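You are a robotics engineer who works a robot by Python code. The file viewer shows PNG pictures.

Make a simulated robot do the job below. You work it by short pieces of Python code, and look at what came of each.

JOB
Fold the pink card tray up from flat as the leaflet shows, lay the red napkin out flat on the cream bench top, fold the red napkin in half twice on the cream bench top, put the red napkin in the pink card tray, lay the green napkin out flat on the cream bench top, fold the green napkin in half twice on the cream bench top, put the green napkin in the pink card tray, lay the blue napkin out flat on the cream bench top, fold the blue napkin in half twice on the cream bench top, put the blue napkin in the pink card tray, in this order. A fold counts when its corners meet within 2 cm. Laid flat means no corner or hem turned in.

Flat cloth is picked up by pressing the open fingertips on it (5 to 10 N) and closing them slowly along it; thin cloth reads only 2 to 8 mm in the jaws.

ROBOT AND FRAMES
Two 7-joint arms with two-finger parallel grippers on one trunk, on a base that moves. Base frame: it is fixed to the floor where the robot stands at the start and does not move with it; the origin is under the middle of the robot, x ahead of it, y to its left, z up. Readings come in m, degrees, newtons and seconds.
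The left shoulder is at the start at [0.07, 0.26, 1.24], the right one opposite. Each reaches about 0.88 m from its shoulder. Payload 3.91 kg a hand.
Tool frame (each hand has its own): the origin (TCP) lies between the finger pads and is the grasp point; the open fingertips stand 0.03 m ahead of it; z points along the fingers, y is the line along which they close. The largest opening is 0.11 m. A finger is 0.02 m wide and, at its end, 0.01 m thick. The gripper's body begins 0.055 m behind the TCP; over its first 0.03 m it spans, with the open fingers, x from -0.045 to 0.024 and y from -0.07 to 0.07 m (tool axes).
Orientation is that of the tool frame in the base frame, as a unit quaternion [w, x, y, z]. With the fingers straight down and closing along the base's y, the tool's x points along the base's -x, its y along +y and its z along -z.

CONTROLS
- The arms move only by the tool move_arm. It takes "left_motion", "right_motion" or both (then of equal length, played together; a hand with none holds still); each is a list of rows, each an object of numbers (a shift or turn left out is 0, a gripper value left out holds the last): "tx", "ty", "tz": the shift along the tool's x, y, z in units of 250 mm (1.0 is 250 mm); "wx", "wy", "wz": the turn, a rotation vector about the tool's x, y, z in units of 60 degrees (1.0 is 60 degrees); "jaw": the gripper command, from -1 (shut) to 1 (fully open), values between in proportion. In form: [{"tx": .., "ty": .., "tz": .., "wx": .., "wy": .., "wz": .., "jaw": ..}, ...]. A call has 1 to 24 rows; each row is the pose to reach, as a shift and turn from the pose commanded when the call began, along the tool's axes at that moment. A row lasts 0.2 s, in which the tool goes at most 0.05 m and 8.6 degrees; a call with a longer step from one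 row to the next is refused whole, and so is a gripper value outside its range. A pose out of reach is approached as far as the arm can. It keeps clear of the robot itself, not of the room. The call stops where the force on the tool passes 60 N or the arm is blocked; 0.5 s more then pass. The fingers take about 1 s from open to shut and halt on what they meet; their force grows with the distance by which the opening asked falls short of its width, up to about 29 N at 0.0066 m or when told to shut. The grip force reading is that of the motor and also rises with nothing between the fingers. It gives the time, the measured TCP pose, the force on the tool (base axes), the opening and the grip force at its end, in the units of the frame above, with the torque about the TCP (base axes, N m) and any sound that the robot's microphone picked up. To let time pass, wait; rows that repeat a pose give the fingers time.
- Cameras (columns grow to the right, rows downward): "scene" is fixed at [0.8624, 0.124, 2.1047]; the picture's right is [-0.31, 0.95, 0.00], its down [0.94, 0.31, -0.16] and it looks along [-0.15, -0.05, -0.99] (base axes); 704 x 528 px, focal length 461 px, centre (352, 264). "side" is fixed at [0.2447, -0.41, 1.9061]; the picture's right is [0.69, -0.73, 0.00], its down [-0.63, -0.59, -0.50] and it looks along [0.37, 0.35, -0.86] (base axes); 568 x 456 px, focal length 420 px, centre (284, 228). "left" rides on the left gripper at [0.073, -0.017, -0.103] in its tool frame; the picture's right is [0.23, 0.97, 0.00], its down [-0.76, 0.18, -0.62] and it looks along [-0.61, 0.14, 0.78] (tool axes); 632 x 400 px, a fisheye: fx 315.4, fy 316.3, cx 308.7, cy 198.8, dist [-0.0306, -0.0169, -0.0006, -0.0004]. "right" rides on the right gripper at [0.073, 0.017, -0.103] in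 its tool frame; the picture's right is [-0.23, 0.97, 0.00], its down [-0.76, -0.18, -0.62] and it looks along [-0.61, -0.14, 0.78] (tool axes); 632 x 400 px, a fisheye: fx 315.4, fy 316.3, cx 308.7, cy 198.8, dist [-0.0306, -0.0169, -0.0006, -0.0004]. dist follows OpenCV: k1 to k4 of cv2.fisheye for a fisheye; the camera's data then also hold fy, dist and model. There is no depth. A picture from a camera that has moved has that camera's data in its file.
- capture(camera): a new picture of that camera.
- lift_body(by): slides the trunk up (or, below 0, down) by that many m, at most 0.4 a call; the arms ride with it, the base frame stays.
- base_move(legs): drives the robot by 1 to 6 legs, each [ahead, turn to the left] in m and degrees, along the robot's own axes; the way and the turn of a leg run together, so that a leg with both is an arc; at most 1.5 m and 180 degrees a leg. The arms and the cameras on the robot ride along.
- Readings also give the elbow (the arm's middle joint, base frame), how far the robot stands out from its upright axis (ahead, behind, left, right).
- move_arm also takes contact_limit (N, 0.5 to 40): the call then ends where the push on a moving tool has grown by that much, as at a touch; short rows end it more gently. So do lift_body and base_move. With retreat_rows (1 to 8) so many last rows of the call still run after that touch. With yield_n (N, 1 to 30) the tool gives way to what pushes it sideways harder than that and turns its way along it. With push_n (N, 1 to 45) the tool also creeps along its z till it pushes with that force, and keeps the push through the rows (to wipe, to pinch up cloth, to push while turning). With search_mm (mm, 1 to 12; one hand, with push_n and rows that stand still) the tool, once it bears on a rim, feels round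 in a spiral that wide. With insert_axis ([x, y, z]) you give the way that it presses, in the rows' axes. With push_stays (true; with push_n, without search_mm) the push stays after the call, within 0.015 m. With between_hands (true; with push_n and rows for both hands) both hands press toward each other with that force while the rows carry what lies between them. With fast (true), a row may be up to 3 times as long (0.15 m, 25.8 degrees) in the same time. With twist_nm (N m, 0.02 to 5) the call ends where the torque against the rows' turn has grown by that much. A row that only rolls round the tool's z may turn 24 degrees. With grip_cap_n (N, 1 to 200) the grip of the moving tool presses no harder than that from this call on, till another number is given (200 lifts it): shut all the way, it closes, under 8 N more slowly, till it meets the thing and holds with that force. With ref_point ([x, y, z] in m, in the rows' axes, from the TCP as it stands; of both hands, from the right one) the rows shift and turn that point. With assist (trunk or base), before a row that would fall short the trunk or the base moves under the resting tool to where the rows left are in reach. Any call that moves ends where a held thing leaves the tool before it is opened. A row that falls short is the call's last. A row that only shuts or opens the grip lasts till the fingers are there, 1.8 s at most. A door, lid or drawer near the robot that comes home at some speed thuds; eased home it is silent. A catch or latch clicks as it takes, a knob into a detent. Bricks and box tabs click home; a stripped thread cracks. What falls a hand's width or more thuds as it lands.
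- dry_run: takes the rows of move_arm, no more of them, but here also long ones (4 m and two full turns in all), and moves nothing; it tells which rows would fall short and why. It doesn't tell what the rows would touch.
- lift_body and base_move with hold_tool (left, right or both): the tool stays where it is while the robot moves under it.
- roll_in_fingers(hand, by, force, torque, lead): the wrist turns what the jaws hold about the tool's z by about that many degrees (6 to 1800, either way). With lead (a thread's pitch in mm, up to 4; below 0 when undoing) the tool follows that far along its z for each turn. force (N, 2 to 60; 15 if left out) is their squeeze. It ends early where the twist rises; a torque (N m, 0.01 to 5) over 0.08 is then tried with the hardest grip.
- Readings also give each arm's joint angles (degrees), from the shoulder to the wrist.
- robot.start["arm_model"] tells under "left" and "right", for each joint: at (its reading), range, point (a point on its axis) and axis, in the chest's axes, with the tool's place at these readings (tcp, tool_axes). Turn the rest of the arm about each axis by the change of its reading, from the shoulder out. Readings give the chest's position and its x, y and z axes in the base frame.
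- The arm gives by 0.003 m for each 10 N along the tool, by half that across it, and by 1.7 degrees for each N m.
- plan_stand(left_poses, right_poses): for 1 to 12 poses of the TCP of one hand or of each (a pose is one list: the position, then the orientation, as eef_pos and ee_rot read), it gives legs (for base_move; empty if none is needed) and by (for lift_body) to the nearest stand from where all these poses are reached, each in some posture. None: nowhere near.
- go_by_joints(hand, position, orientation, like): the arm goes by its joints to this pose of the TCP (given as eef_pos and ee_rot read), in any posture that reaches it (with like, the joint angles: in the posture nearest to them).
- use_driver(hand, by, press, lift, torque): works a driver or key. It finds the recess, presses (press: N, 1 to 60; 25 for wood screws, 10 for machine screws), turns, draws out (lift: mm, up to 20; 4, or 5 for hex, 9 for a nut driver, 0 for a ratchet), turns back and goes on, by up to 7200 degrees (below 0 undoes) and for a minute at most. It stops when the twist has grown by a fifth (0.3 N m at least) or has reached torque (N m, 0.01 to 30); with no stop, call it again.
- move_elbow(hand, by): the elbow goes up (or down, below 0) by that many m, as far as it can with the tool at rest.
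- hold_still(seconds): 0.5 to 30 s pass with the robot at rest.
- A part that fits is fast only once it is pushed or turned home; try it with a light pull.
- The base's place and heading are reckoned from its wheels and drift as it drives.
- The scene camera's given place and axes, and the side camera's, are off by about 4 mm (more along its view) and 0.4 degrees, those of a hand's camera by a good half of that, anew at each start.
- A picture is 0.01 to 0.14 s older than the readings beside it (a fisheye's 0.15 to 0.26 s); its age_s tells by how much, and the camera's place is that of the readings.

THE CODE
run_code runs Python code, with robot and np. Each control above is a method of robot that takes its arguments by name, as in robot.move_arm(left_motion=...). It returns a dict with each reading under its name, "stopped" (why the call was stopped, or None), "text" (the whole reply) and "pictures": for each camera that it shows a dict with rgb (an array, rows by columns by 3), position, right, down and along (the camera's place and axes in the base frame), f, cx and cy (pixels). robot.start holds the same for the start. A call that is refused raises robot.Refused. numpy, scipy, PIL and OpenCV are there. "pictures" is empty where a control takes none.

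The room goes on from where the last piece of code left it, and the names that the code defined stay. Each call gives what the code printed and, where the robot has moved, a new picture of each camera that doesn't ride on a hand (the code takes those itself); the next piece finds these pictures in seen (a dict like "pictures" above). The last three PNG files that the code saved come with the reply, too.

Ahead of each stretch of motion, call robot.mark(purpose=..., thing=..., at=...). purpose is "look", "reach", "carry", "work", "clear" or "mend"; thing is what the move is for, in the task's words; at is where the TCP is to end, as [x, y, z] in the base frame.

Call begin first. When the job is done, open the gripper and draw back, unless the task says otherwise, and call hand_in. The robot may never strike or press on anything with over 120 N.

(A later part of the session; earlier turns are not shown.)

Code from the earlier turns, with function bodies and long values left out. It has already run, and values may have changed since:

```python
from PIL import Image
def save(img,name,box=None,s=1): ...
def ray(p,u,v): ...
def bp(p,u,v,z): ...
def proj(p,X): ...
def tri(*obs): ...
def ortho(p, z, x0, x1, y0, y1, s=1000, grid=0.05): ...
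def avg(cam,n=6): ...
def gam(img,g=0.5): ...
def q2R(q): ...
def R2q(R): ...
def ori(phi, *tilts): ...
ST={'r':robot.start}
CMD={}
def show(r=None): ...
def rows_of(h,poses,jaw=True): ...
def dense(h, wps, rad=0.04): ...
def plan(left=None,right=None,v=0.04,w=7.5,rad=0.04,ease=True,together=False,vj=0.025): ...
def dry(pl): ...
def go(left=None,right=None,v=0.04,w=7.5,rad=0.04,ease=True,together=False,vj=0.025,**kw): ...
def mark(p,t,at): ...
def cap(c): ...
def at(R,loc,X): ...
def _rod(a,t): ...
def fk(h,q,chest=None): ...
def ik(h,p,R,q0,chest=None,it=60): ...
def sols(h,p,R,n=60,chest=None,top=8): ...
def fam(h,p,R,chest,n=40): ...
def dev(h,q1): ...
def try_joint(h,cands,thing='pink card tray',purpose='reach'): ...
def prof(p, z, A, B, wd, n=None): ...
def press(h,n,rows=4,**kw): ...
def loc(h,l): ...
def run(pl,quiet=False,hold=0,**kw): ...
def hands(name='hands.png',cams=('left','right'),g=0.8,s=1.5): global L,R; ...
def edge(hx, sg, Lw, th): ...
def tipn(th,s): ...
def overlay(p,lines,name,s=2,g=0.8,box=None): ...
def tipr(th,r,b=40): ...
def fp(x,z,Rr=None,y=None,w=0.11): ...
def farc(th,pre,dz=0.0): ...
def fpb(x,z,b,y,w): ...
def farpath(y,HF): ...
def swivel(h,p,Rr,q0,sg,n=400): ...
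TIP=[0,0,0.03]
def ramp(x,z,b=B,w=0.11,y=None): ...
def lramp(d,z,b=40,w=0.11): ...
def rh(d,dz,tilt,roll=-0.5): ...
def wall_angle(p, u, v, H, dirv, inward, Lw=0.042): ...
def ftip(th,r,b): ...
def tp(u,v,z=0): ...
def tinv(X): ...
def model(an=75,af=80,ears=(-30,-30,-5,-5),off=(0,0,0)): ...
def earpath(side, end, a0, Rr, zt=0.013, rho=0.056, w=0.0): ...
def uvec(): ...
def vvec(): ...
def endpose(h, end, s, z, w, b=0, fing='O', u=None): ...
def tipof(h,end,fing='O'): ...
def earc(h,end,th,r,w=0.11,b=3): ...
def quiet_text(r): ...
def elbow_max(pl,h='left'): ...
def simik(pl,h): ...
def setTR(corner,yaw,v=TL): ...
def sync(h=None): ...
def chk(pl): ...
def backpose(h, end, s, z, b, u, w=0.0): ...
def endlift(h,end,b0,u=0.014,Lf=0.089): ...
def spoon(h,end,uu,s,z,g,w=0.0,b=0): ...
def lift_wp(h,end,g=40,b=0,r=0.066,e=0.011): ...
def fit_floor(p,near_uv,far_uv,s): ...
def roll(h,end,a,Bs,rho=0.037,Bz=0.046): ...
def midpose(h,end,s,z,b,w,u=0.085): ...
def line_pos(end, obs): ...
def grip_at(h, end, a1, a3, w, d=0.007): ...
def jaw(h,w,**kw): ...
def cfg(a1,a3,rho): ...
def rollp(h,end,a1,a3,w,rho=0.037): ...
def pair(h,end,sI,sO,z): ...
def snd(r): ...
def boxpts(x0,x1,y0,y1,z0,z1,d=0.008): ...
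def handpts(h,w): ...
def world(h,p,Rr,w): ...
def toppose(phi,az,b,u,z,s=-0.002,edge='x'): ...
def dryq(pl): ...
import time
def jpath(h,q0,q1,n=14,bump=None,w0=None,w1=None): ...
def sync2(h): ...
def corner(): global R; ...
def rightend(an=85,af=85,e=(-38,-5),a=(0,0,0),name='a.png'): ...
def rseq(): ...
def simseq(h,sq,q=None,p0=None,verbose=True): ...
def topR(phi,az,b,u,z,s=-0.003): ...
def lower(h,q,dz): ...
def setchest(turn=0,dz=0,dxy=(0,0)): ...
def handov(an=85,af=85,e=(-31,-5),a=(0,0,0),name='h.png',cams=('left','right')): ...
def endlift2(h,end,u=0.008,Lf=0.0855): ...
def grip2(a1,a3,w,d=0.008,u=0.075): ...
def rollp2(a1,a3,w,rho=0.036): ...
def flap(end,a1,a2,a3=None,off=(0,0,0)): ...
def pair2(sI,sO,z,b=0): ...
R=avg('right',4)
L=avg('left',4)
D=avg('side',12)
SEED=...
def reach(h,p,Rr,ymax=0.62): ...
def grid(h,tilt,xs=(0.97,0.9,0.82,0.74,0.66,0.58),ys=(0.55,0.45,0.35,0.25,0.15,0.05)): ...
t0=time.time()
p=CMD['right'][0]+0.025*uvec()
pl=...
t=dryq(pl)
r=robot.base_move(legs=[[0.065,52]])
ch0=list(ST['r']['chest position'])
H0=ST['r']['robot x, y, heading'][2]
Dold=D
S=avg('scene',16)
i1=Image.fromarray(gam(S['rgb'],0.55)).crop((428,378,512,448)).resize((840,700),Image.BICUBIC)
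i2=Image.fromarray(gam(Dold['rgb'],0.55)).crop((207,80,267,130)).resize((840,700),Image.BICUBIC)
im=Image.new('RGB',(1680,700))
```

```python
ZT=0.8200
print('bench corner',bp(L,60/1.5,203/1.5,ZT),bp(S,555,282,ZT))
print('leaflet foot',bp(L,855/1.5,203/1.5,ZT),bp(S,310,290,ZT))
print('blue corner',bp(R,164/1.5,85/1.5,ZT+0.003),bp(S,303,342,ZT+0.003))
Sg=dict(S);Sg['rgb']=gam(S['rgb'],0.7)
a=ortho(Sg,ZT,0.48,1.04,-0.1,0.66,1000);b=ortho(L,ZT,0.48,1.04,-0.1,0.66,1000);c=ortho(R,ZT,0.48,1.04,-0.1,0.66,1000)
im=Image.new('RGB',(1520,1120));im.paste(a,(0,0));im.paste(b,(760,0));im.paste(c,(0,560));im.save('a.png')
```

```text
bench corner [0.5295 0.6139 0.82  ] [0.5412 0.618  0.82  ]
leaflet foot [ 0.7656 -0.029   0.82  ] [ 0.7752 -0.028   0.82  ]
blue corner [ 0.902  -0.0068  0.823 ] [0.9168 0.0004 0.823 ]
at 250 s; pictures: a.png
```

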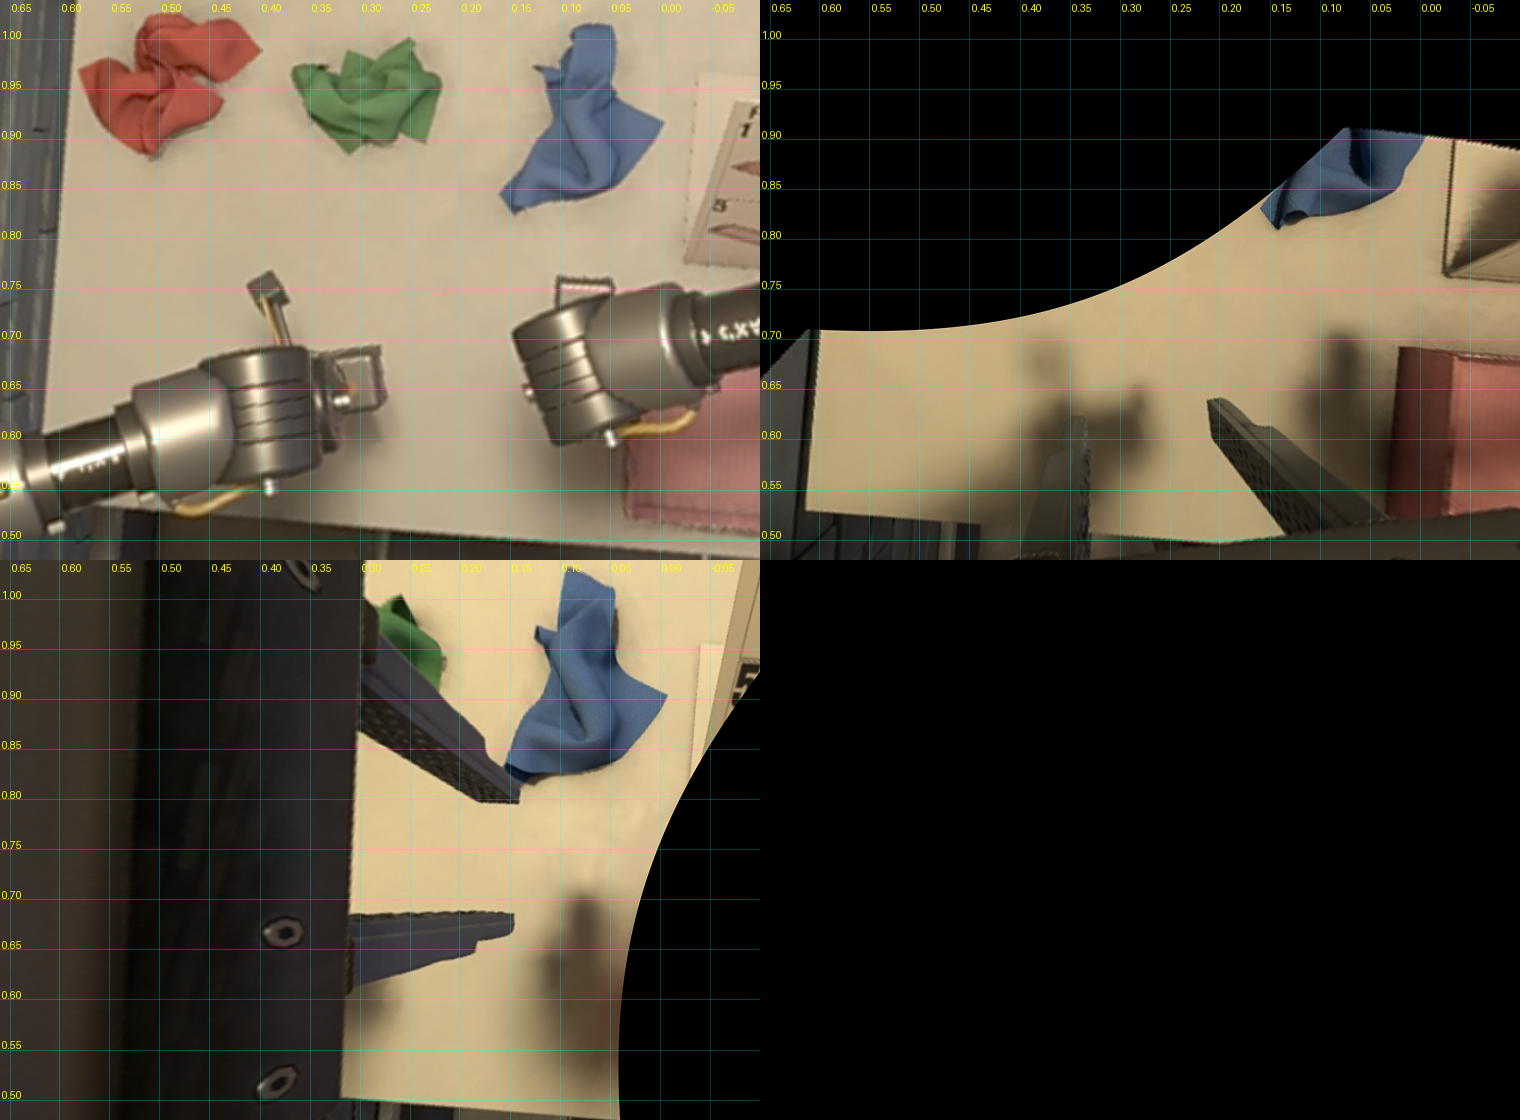

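```python
SOFF=np.array([0.012,0.004,0]);DOFF=np.array([0.005,0.004,0])
def fix(p,off): q=dict(p);q['position']=np.array(p['position'])-off;return q
def scene(n=8): return fix(avg('scene',n),SOFF)
def side(n=8): return fix(avg('side',n),DOFF)
S=fix(S,SOFF);Dold=fix(Dold,DOFF)
sp=lambda a,b:(S,428+a/10,378+b/10); dp=lambda a,b:(Dold,207+(a-840)/14,80+b/14)
for n,a,b in (('A',(67,364),(1588,500)),('B',(253,228),(1335,530)),('C',(745,515),(1045,205)),('D',(555,120),(965,470)),('top',(410,345),(1300,290))):
    print(n,tri(sp(*a),dp(*b)))
```

```text
A (array([0.9755, 0.3935, 0.8266]), [0.0007, 0.0007])
B (array([0.9257, 0.432 , 0.8259]), [0.0018, 0.0018])
C (array([0.9576, 0.578 , 0.8194]), [0.0004, 0.0004])
D (array([0.8705, 0.5006, 0.8387]), [0.0056, 0.0056])
top (array([0.9416, 0.4624, 0.8752]), [0.0034, 0.0034])
at 250 s; pictures: none, as the robot has not moved
```

```python
def cp(x,y,z,phi,w,tilt=0,tdir=0):
    # fingertip middle over (x,y), lowest point z over the bench; fingers lean by tilt toward heading tdir
    d=np.array([np.cos(np.radians(tdir)),np.sin(np.radians(tdir)),0]);Rr=ori(phi,(np.cross([0,0,1],d),-tilt)) if tilt else ori(phi)
    c=[Rr.apply([sx*0.008,sy*(w/2+0.007),0.03]) for sx in (-1,1) for sy in (-1,1)]
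    p=np.array([x,y,0])-Rr.apply(TIP);p[2]=ZT+z-min(k[2] for k in c)
    return (p,Rr,w)
def ok(pl):
    t=dryq(pl);e=simik(pl,'left')[0].max() if 'left' in pl else 0
    if 'every row' not in t or e>0.625: print('NOT OK',t,e);return False
    return True
hv=cp(0.955,0.411,0.075,0,0.045,30,0)
pl=plan(left=[hv]);print(simik(pl,'left'),hv[1].apply([0,0,1]))
print(simseq('left',[hv,cp(0.9755,0.411,0.0,0,0.045,30,0)])[-1][0])
if ok(pl):
    mark('reach','red napkin',hv[0]);run(pl);hands('h.png',('left',),0.7,2)
```

```text
(array([0.52, 0.53, 0.53, 0.53, 0.53, 0.53, 0.52, 0.51, 0.51]), array([  79.,   12., -120.,   59.,  -33.,  -12.,  -53.])) [ 0.5   -0.    -0.866]
   True [0.94 0.41 0.92] [  79.   12. -120.   59.  -33.  -12.  -53.] [0.64 0.51 1.28]
   True [0.96 0.41 0.85] [  67.    0. -123.   27.  -27.    1.  -60.] [0.63 0.43 1.21]
True
t 252.4 stopped None {}
left [0.9406 0.4093 0.9244] z [ 0.497 -0.001 -0.868] phi 0.2 F [-0.6, 0.2, 0.4] w 0.0458 g 0.0 
    q [78.4, 11.6, -118.7, 58.2, -33.7, -12.4, -53.5] el [0.6323, 0.5098, 1.2807]
right [0.7158 0.0827 0.9993] z [ 0.006 -0.006 -1.   ] phi -92.6 F [0.1, -1.4, -0.7] w 0.0499 g 0.1 
    q [88.8, 16.1, -112.7, 115.4, -69.9, -10.9, 113.7] el [0.7909, -0.1196, 1.3514]
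at 252 s; pictures: scene, side, h.png
```

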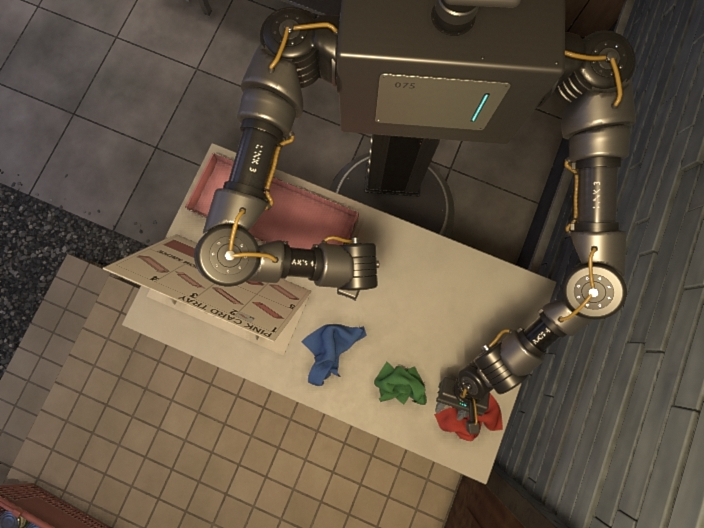

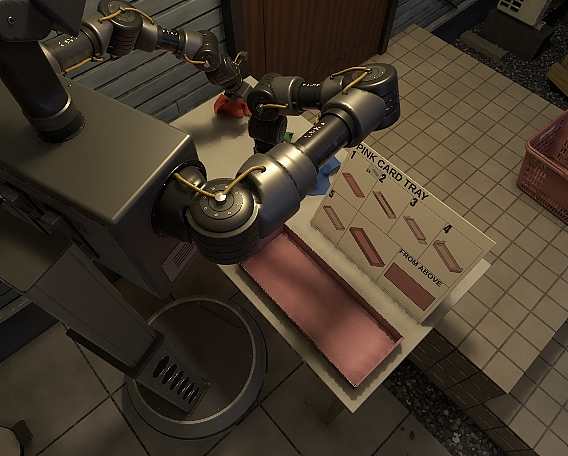

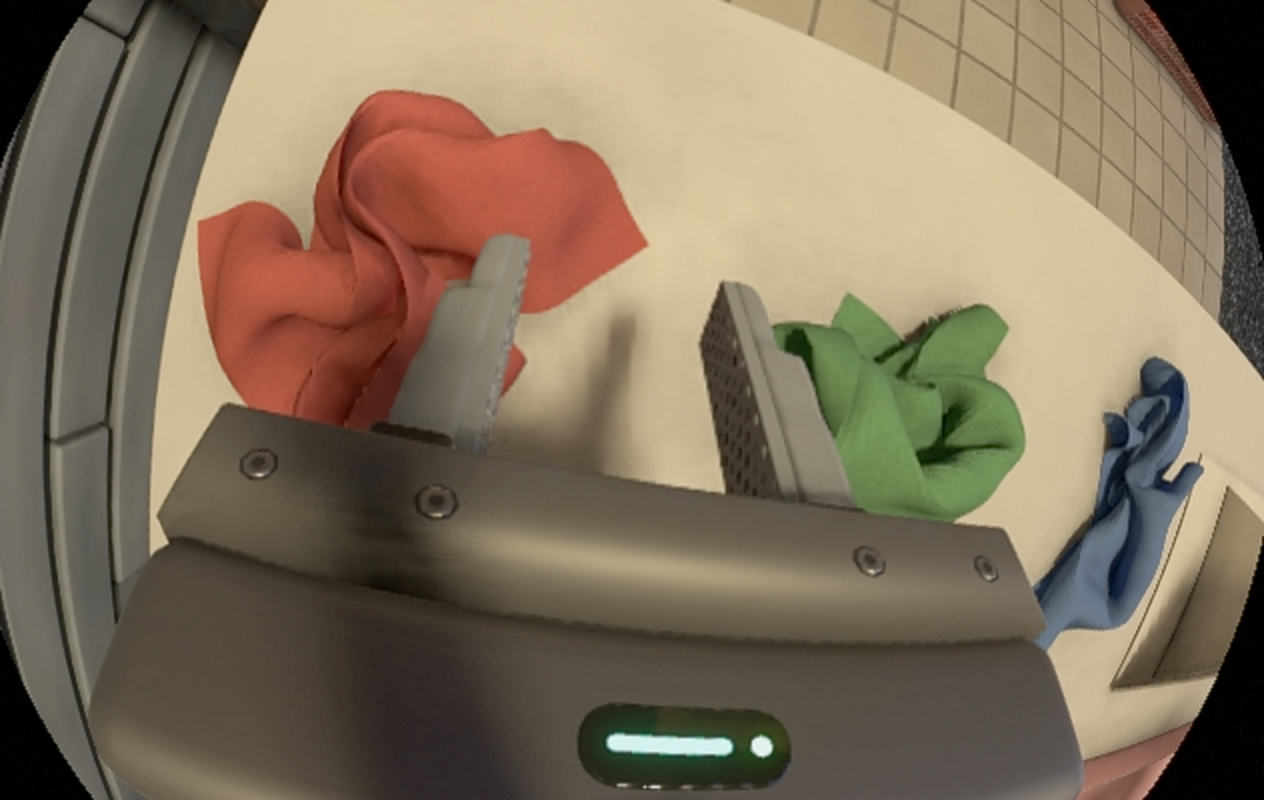

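```python
A=bp(L,647/2,244/2,0.826);print(A,tri((L,647/2,244/2),sp(67,364)))
def pinch(hs,n=7,rows=6,shift=None,**kw):
    # press the open tips on the bench and close slowly; shift[h]: base-frame way of the hand while closing
    hs=[hs] if isinstance(hs,str) else hs; a={}
    for h in hs:
        p,Rr,w=CMD[h];sh=np.zeros(3) if not shift else np.array(shift[h])
        seq=[(p,Rr,w)]*2+[(p+sh*(i+1)/rows,Rr,w*(1-(i+1)/rows)) for i in range(rows)]+[(p+sh,Rr,0.0)]
        a[h+'_motion']=rows_of(h,seq)
    dn=CMD[hs[0]][1].inv().apply([0,0,-1])
    if dn[2]<0.999: kw['insert_axis']=[float(x) for x in dn]
    r=robot.move_arm(**a,push_n=n,**kw);ST['r']=r
    for h in hs: CMD[h][2]=0.0;sync2(h)
    ex=quiet_text(r)
    if ex: print('  >>',ex)
    return r
g=cp(A[0],A[1]+0.0175,0.003,0,0.045,30,0)
pl=plan(left=[(g[0]+[0,0,0.03],g[1],g[2]),g],v=0.025)
if ok(pl):
    mark('reach','red napkin',g[0]);run(pl);L=avg('left',2);save(gam(L['rgb'],0.7),'a.png',(150,0,480,260),3)
    pinch('left');show();L=avg('left',2);save(gam(L['rgb'],0.7),'b.png',(150,0,480,260),3)
```

```text
[0.9768 0.3928 0.826 ] (array([0.9763, 0.3929, 0.827 ]), [0.0004, 0.0004])
t 253.7 stopped None {}
left [0.9612 0.4085 0.8535] z [ 0.497 -0.001 -0.868] phi 0.2 F [-0.7, 0.8, 2.2] w 0.0459 g 0.2 
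    q [67.3, 0.0, -121.8, 27.5, -27.3, 0.8, -60.9] el [0.63, 0.431, 1.2109]
right [0.7156 0.0827 0.9995] z [ 0.006 -0.006 -1.   ] phi -92.6 F [0.2, -0.4, -0.4] w 0.0499 g 0.0 
    q [88.8, 16.1, -112.7, 115.4, -69.9, -10.9, 113.7] el [0.7909, -0.1196, 1.3514]
t 257.0 stopped None {}
left [0.9621 0.4072 0.8528] z [ 0.504  0.006 -0.864] phi -0.1 F [-0.4, -1.0, 6.8] w 0.0021 g 10.3 
    q [66.9, -0.3, -121.9, 27.0, -27.1, 0.4, -61.1] el [0.6293, 0.4286, 1.2072]
right [0.7144 0.0828 1.0005] z [ 0.006 -0.003 -1.   ] phi -92.6 F [1.1, 1.1, -0.6] w 0.0499 g 0.0 
    q [88.8, 16.1, -112.7, 115.4, -69.9, -10.9, 113.7] el [0.7909, -0.1196, 1.3514]
at 257 s; pictures: scene, side, a.png, b.png
```

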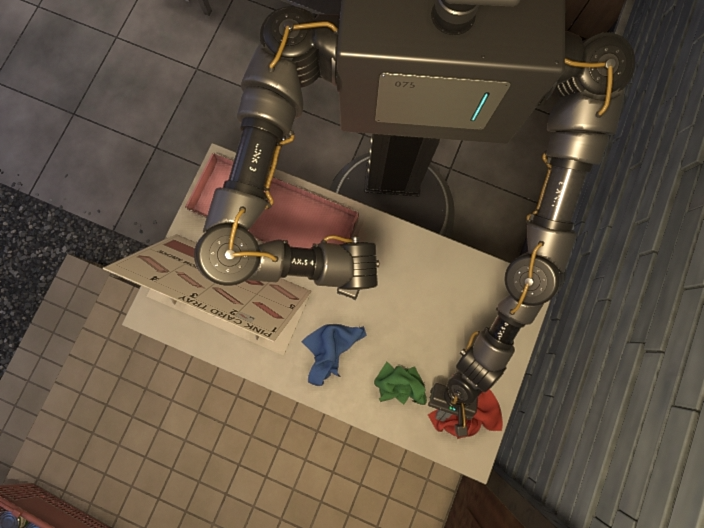

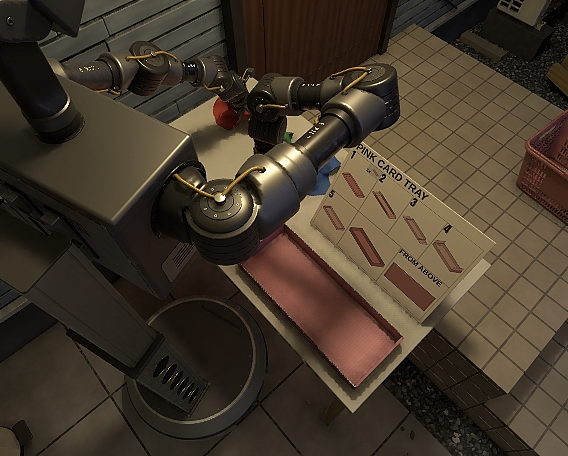

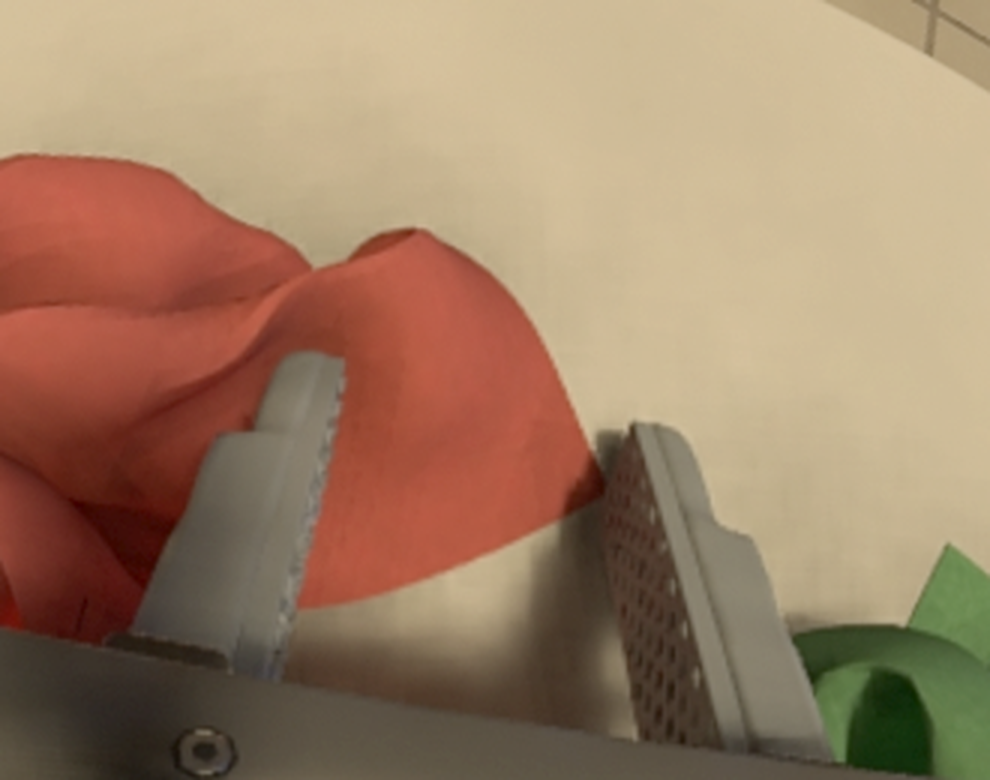

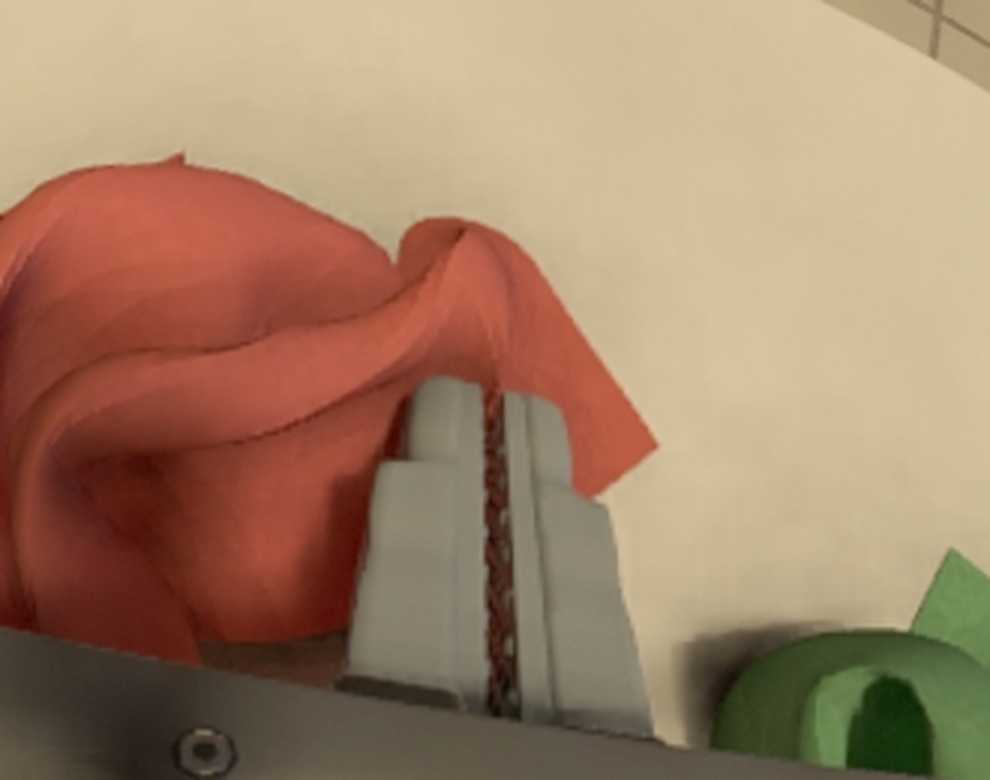

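```python
w1=cp(0.965,0.42,0.07,0,0,30,0);w2=cp(0.92,0.44,0.25,0,0,45,-5);w3=cp(0.80,0.36,0.38,-10,0,60,-20)
pl=plan(left=[w1,w2,w3],v=0.035);print(simik(pl,'left'))
if ok(pl):
    mark('carry','red napkin',w3[0]);run(pl,hold=2);hands('h.png',g=0.7)
```

```text
(array([0.45, 0.49, 0.52, 0.55, 0.57, 0.59, 0.61, 0.63, 0.64, 0.65, 0.66, 0.67, 0.68, 0.68, 0.68]), array([ 103.,   46., -109.,  133.,  -30.,  -43.,  -47.]))
NOT OK every row is in reach 0.68
at 257 s; pictures: scene, side
```

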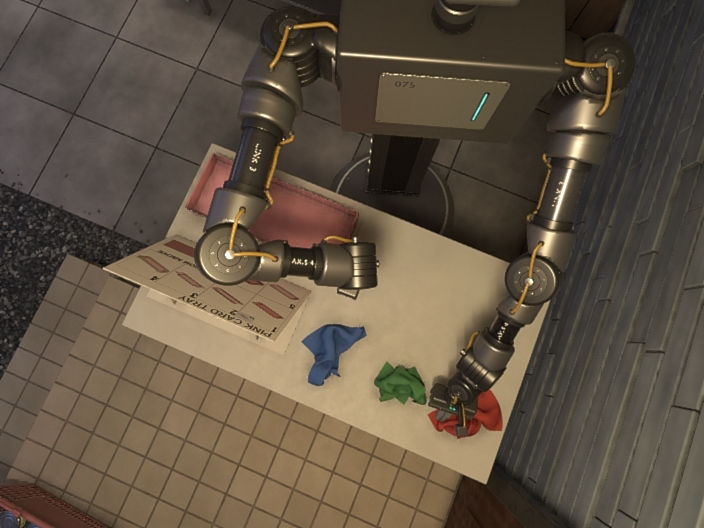

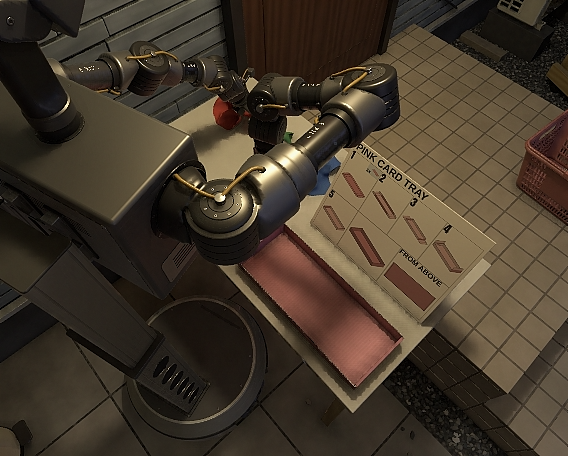

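```python
for x,y,tl,td in ((0.80,0.30,30,0),(0.80,0.30,45,20),(0.80,0.30,15,0),(0.82,0.26,40,0),(0.78,0.26,25,10),(0.82,0.30,55,30),(0.82,0.3,30,40)):
    w2=cp(0.93,0.42,0.24,0,0,min(tl,35),td/2);w3=cp(x,y,0.36,0,0,tl,td)
    pl=plan(left=[w1,w2,w3],v=0.035);e,q=simik(pl,'left');print(x,y,tl,td,e.max(),e[-1],q,fk('left',q)[2][3].round(2),dryq(pl)[:60])
```

```text
0.8 0.3 30 0 0.57 0.52 [ 111.   15. -102.  116.  -74.  -15.   -2.] [0.62 0.52 1.5 ] every row is in reach
0.8 0.3 45 20 0.56 0.42 [ 117.   -2. -113.  121.  -84.  -24.   20.] [0.63 0.41 1.53] every row is in reach
0.8 0.3 15 0 0.53 0.51 [109.  13. -99. 102. -78.   3. -14.] [0.62 0.51 1.49] every row is in reach
0.82 0.26 40 0 0.58 0.48 [ 110.    8. -104.  117.  -75.  -27.    6.] [0.63 0.48 1.49] every row is in reach
0.78 0.26 25 10 0.55 0.46 [ 112.    5. -100.  113.  -81.   -7.    4.] [0.63 0.46 1.51] every row is in reach
0.82 0.3 55 30 0.55 0.33 [ 121.  -16. -125.  114.  -84.  -22.   26.] [0.63 0.32 1.54] every row is in reach
0.82 0.3 30 40 0.53 0.41 [ 115.   -2. -109.   98.  -84.   -3.   -5.] [0.64 0.42 1.52] every row is in reach
at 257 s; pictures: scene, side
```

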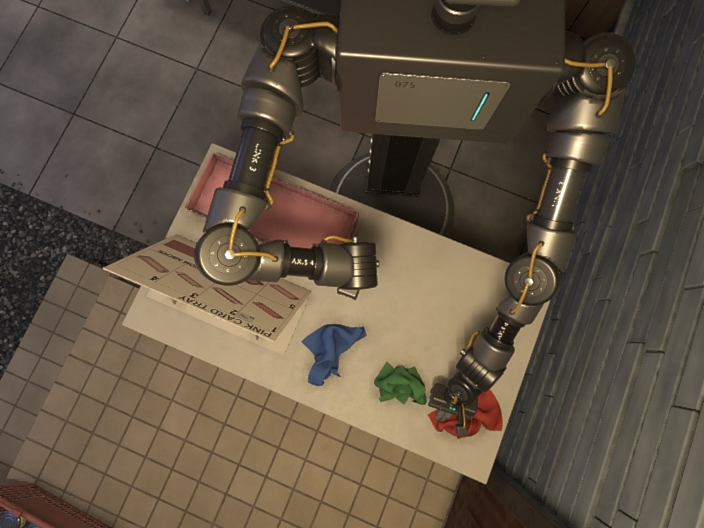

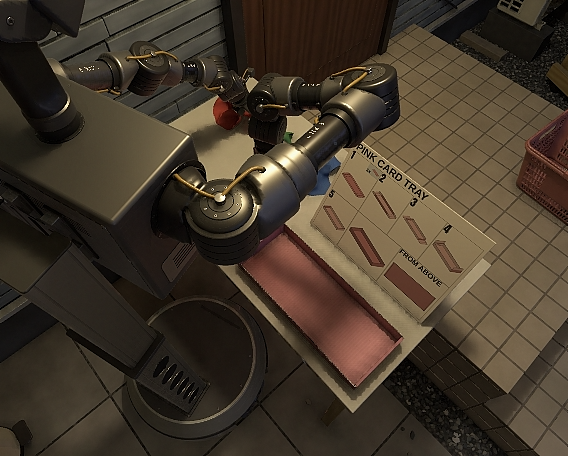

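```python
w2=cp(0.90,0.435,0.29,0,0,30,5);w3=cp(0.78,0.33,0.36,0,0,28,5)
pl=plan(left=[w1,w2,w3],v=0.035);print(simik(pl,'left'))
if ok(pl):
    mark('carry','red napkin',w3[0]);run(pl,hold=2);hands('h.png',g=0.7)
```

```text
(array([0.45, 0.49, 0.51, 0.53, 0.55, 0.56, 0.57, 0.58, 0.59, 0.59, 0.58, 0.57, 0.56, 0.55, 0.54]), array([ 113.,   18., -103.,  120.,  -75.,  -12.,   -1.]))
t 260.7 stopped None {}
left [0.7669 0.3317 1.2112] z [ 0.468  0.034 -0.883] phi -0.7 F [0.1, -0.2, 1.2] w 0.0021 g 10.2 
    q [115.9, 17.7, -107.3, 120.8, -71.3, -11.2, -1.3] el [0.5972, 0.5411, 1.5207]
right [0.7144 0.083  0.9989] z [ 0.006 -0.006 -1.   ] phi -92.6 F [0.3, 0.6, -0.5] w 0.0499 g 0.1 
    q [89.1, 16.2, -112.5, 115.6, -70.0, -10.6, 113.9] el [0.7899, -0.1183, 1.3488]
at 261 s; pictures: scene, side, h.png
```

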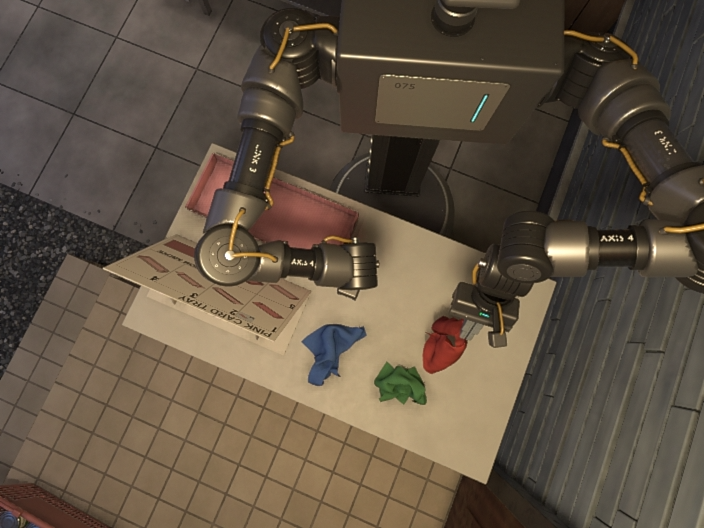

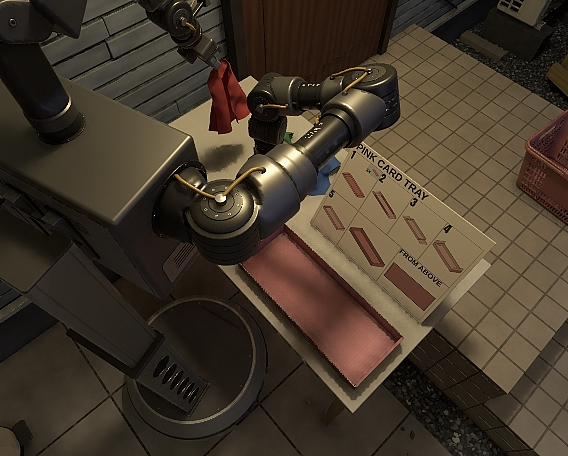

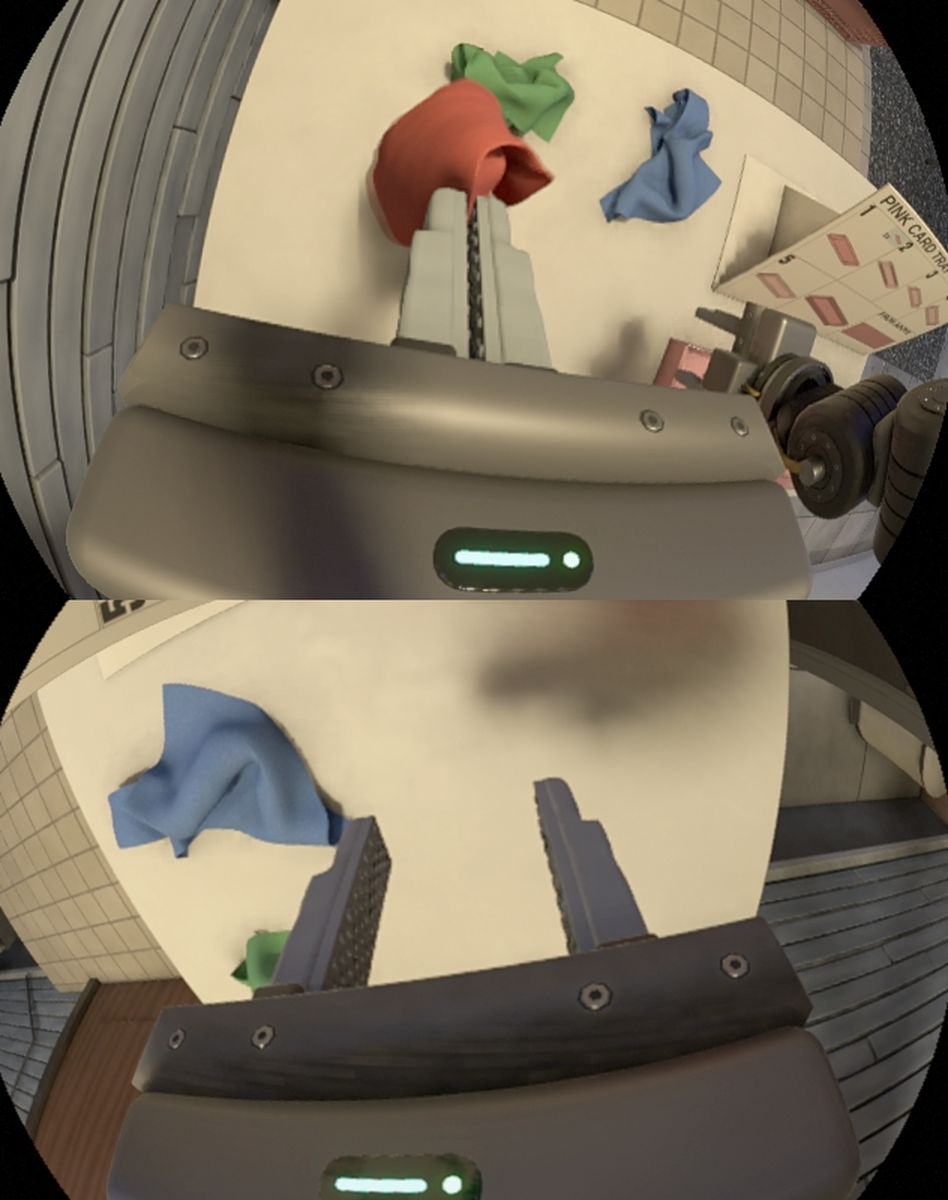

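```python
time.sleep(1.5)
def three(bs,bd,bl=None,name='a.png',H=800,g=0.55,cam='left'):
    global S,D,L,R
    S=scene(4);D=side(4);ims=[]
    for p,b in ((S,bs),(D,bd)):
        if b: ims.append(Image.fromarray(gam(p['rgb'],g)).crop(b).resize((int((b[2]-b[0])*H/(b[3]-b[1])),H),Image.BICUBIC))
    if bl:
        p=avg(cam,2)
        if cam=='left': L=p
        else: R=p
        ims.append(Image.fromarray(gam(p['rgb'],0.7)).crop(bl).resize((int((bl[2]-bl[0])*H/(bl[3]-bl[1])),H),Image.BICUBIC))
    im=Image.new('RGB',(sum(i.width for i in ims),H));x=0
    for i in ims: im.paste(i,(x,0));print('x0',x,end=' ');x+=i.width
    im.save(name)
three((410,300,480,380),(195,45,260,145),(240,30,390,190))
```

```text
x0 0 x0 700 x0 1220
at 266 s; pictures: a.png
```

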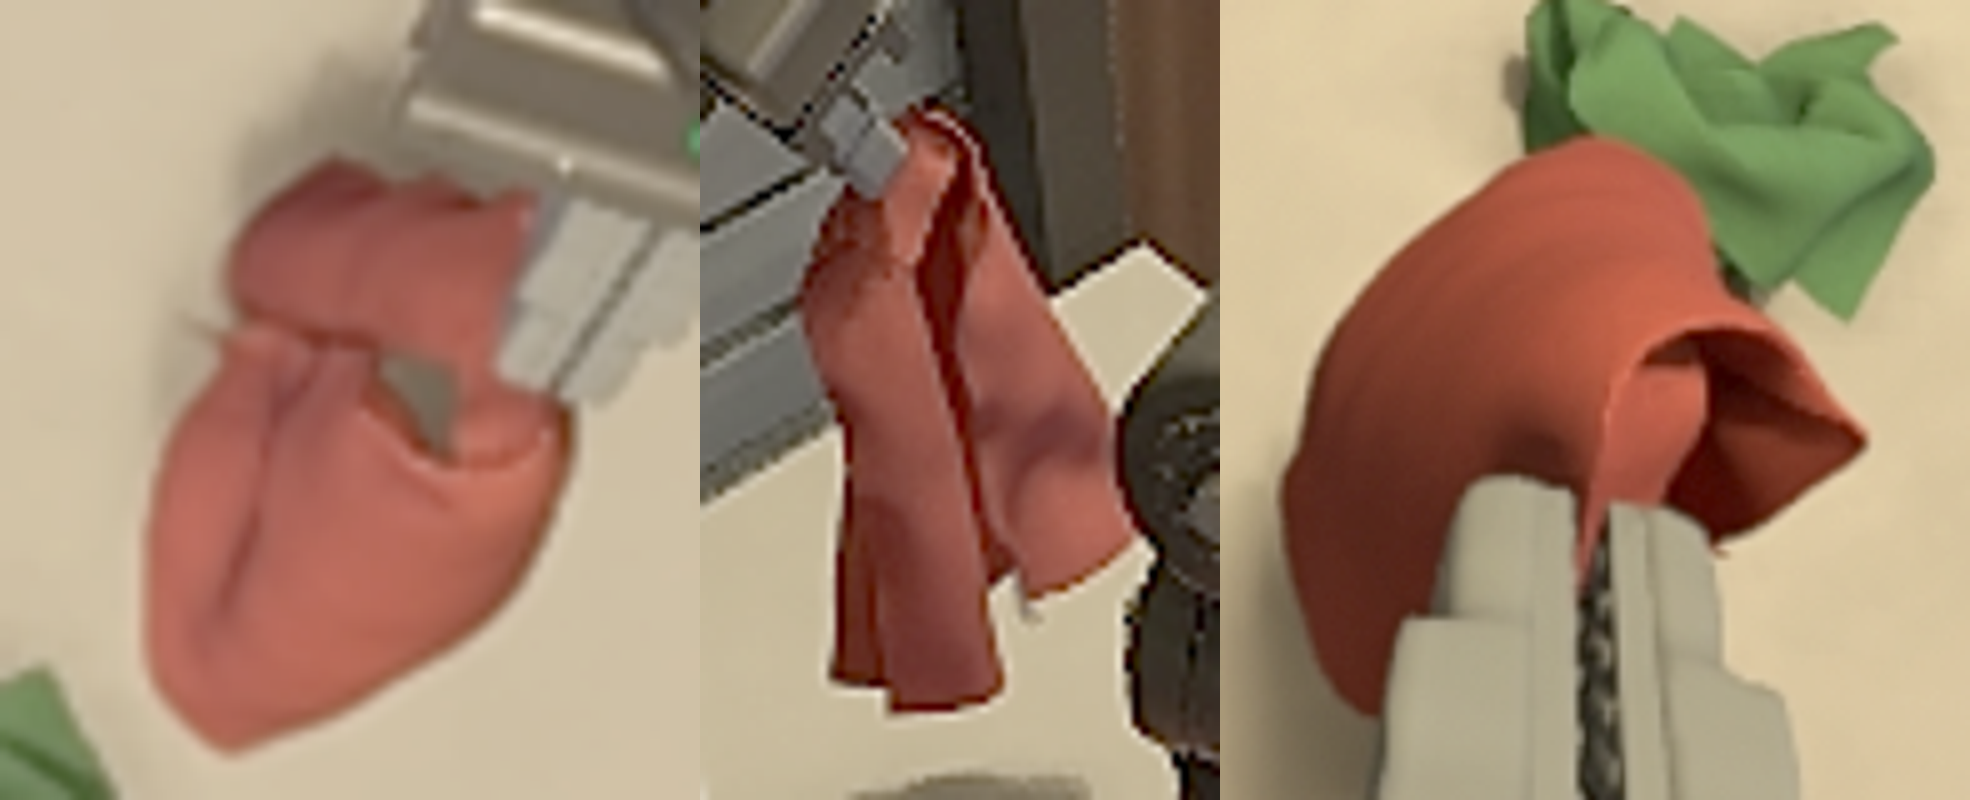

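```python
sp=lambda a,b:(S,410+a/10,300+b/10); dp=lambda a,b:(D,195+(a-700)/8,45+b/8); lp=lambda a,b:(L,240+(a-1220)/5,30+b/5)
print('far',tri(sp(185,318),dp(1030,612)),tri(lp(1727,553),dp(1030,612)))
for s_ in ((335,157),(430,177),(228,285),(300,345)):
    print(s_,[ (d_,tri(sp(*s_),dp(*d_))) for d_ in ((890,712),(835,683))])
print('far bulge',tri(sp(230,752),dp(1140,540)))
print('tip',loc('left',TIP))
```

```text
far (array([0.783 , 0.2868, 1.0151]), [0.0007, 0.0007]) (array([0.789 , 0.2893, 1.0106]), [0.0039, 0.0039])
(335, 157) [((890, 712), (array([0.7333, 0.3148, 0.9819]), [0.0002, 0.0002])), ((835, 683), (array([0.7275, 0.3197, 0.9963]), [0.01, 0.01]))]
(430, 177) [((890, 712), (array([0.7356, 0.3338, 0.9681]), [0.0093, 0.0093])), ((835, 683), (array([0.7298, 0.339 , 0.9817]), [0.0012, 0.0012]))]
(228, 285) [((890, 712), (array([0.7558, 0.3154, 0.9618]), [0.0186, 0.0186])), ((835, 683), (array([0.7492, 0.3194, 0.979 ]), [0.0288, 0.0288]))]
(300, 345) [((890, 712), (array([0.7659, 0.3378, 0.9375]), [0.0144, 0.0144])), ((835, 683), (array([0.7591, 0.3417, 0.9551]), [0.0249, 0.0249]))]
far bulge (array([0.8774, 0.3357, 0.9505]), [0.0011, 0.0011])
tip [0.7809 0.3327 1.1847]
at 266 s; pictures: none, as the robot has not moved
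```

```python
def ap(X,head,tilt,w,back=0,phi=None):
    # fingers point toward heading head, tilt from vertical; camera on top; tip 'back' short of X
    d=np.array([np.cos(np.radians(head)),np.sin(np.radians(head)),0]);Rr=ori(head if phi is None else phi,(np.cross([0,0,1],d),-tilt))
    return (at(Rr,[0,0,0.03+back],X),Rr,w)
wl=cp(0.735,0.31,0.36,97,0,12,0)
Ep=np.array([0.757,0.264,0.982])
wr=ap(Ep,52,68,0.035,0.085)
pl=plan(left=[wl],right=[(CMD['right'][0]+[-0.03,0.02,0.01],ori(-30,('y',-15)),0.045),wr],v=0.035,w=7)
print(simik(pl,'left'),simik(pl,'right')[1],wr[0])
if ok(pl):
    mark('reach','red napkin',wr[0]);run(pl,hold=2);time.sleep(2)
    three((370,260,500,380),(180,45,290,165),(170,20,450,300),cam='right')
```

```text
(array([0.53, 0.53, 0.53, 0.53, 0.52, 0.52, 0.52, 0.52, 0.52, 0.52, 0.52, 0.52, 0.52, 0.52, 0.52, 0.52, 0.52, 0.52, 0.52, 0.53, 0.53, 0.53, 0.53,
       0.53]), array([ 113.,   17., -100.,  117.,  -76.,    6.,   94.])) [  77.  -23. -147.  139.  -84.  -19.  172.] [0.6914 0.18   1.0251]
NOT OK right hand would fall short: row 16, 17, 18, 19, 20, 21, 22, 23, 24 (row 16: joint 2, 5 at its end (1 is at the shoulder); short by 0.002 m and 3.0 degrees; another posture of the arm reaches the last pose; with assist the robot looks for a place from which the rows are in reach) 0.53
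at 266 s; pictures: scene, side
```

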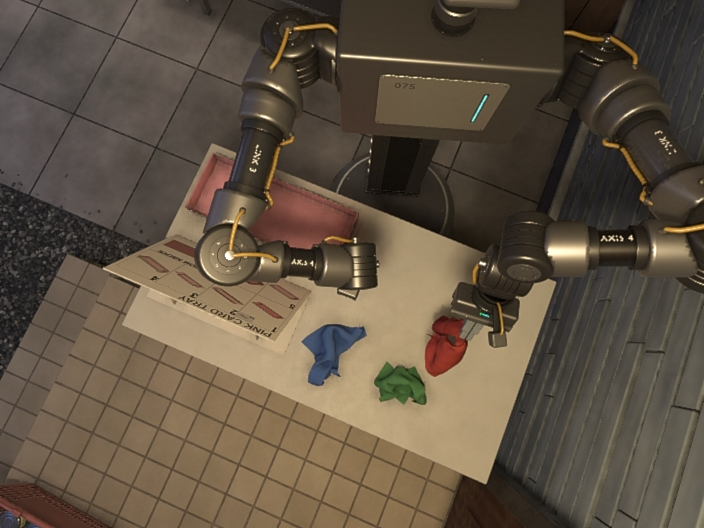

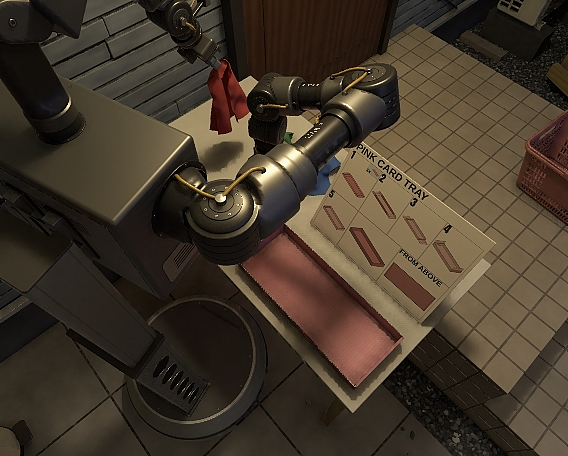

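```python
for head,tl in ((60,60),(75,65),(85,70),(75,50),(90,55)):
    wr=ap(Ep,head,tl,0.035,0.085,head+180);wr2=ap(Ep,head,tl,0.035,-0.025,head+180)
    pl=plan(right=[wr,wr2],v=0.035,w=7);q=simik(pl,'right')[1];print(head,tl,q,fk('right',q)[2][3].round(2),dryq(pl)[:100])
```

```text
60 60 [ 47.  24. -91. 107.   5. -45.  58.] [ 0.7  -0.19  1.12] every row is in reach
75 65 [ 52.  27. -95. 103.   1. -23.  58.] [ 0.71 -0.21  1.15] every row is in reach
85 70 [ 53.  28. -96.  97.   1.  -6.  55.] [ 0.72 -0.21  1.16] every row is in reach
75 50 [ 63.  23. -98. 104. -19. -31.  78.] [ 0.75 -0.17  1.2 ] every row is in reach
90 55 [ 64.  25. -98.  98. -17. -11.  65.] [ 0.75 -0.18  1.21] every row is in reach
at 266 s; pictures: scene, side
```

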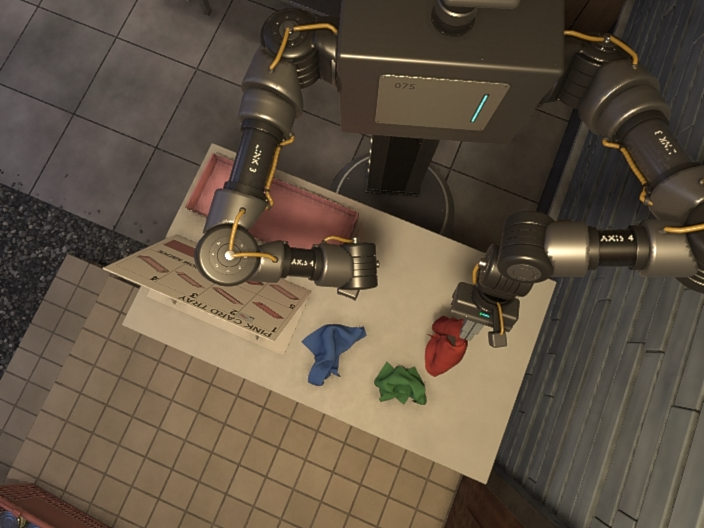

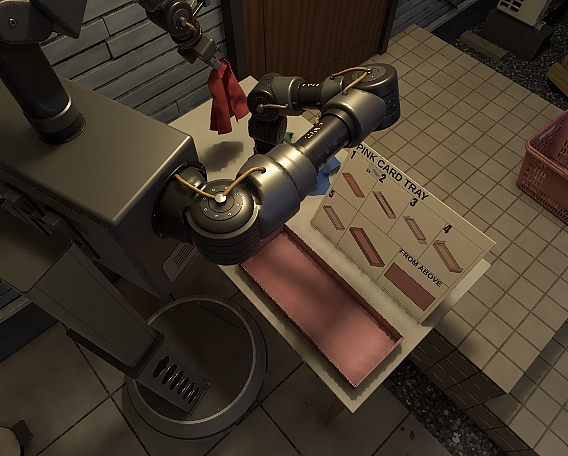

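```python
wl=cp(0.725,0.32,0.36,118,0,10,0)
Ep=np.array([0.763,0.286,0.982])
wr=ap(Ep,75,65,0.035,0.095,255)
pl=plan(left=[wl],right=[wr],v=0.035,w=7)
print(simik(pl,'left')[1],simik(pl,'right')[1],wr[0])
if ok(pl):
    mark('reach','red napkin',wr[0]);run(pl,hold=2);time.sleep(2)
    three((370,260,500,380),(180,45,290,165),(150,0,470,300),cam='right',H=700)
```

```text
[113.  18. -99. 118. -77.   8. 114.] [ 54.  41. -95. 120.   0. -26.  58.] [0.7337 0.1766 1.0348]
t 270.4 stopped None {}
left [0.7191 0.3233 1.212 ] z [ 0.168 -0.004 -0.986] phi 117.4 F [-0.6, 0.5, -1.0] w 0.0021 g 10.8 
    q [117.5, 17.9, -105.9, 118.1, -70.6, 10.1, 114.1] el [0.5951, 0.5371, 1.529]
right [0.7332 0.1746 1.0345] z [ 0.235  0.876 -0.421] phi -105.1 F [0.1, 0.8, 0.0] w 0.0352 g 0.0 
    q [54.0, 41.2, -95.1, 120.4, 0.2, -26.1, 58.3] el [0.702, -0.2909, 1.1873]
x0 0 x0 758 x0 1399
at 272 s; pictures: scene, side
```

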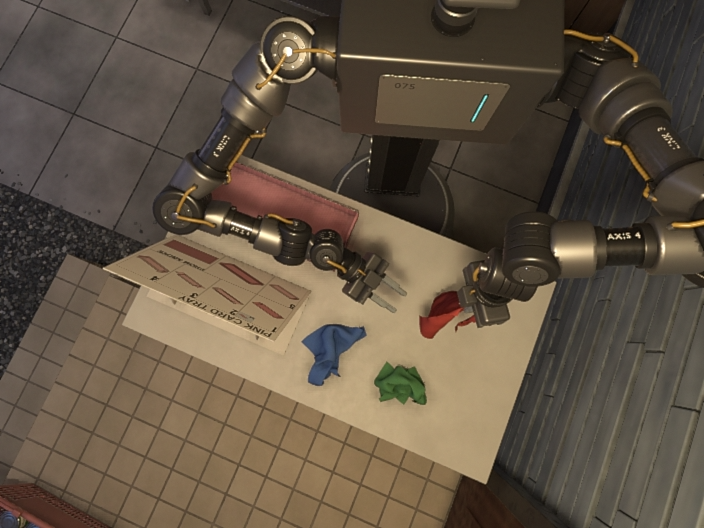

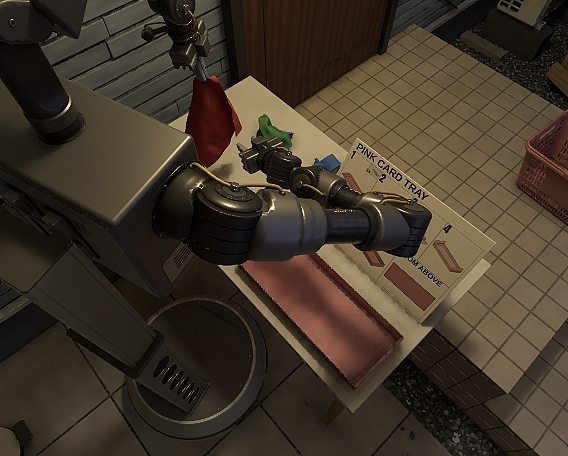

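View /work/a.png

```text
The path /work/a.png does not exist. Please provide a valid path.
```

```python
import os;print(os.getcwd())
three((400,275,490,350),(170,65,260,175),None,name='b.png',H=750)
R=avg('right',3);Image.fromarray(gam(R['rgb'],0.6)).resize((1264,800),Image.BICUBIC).save('c.png')
```

```text
/workdir/runs/start0
x0 0 x0 900
at 272 s; pictures: b.png, c.png
```

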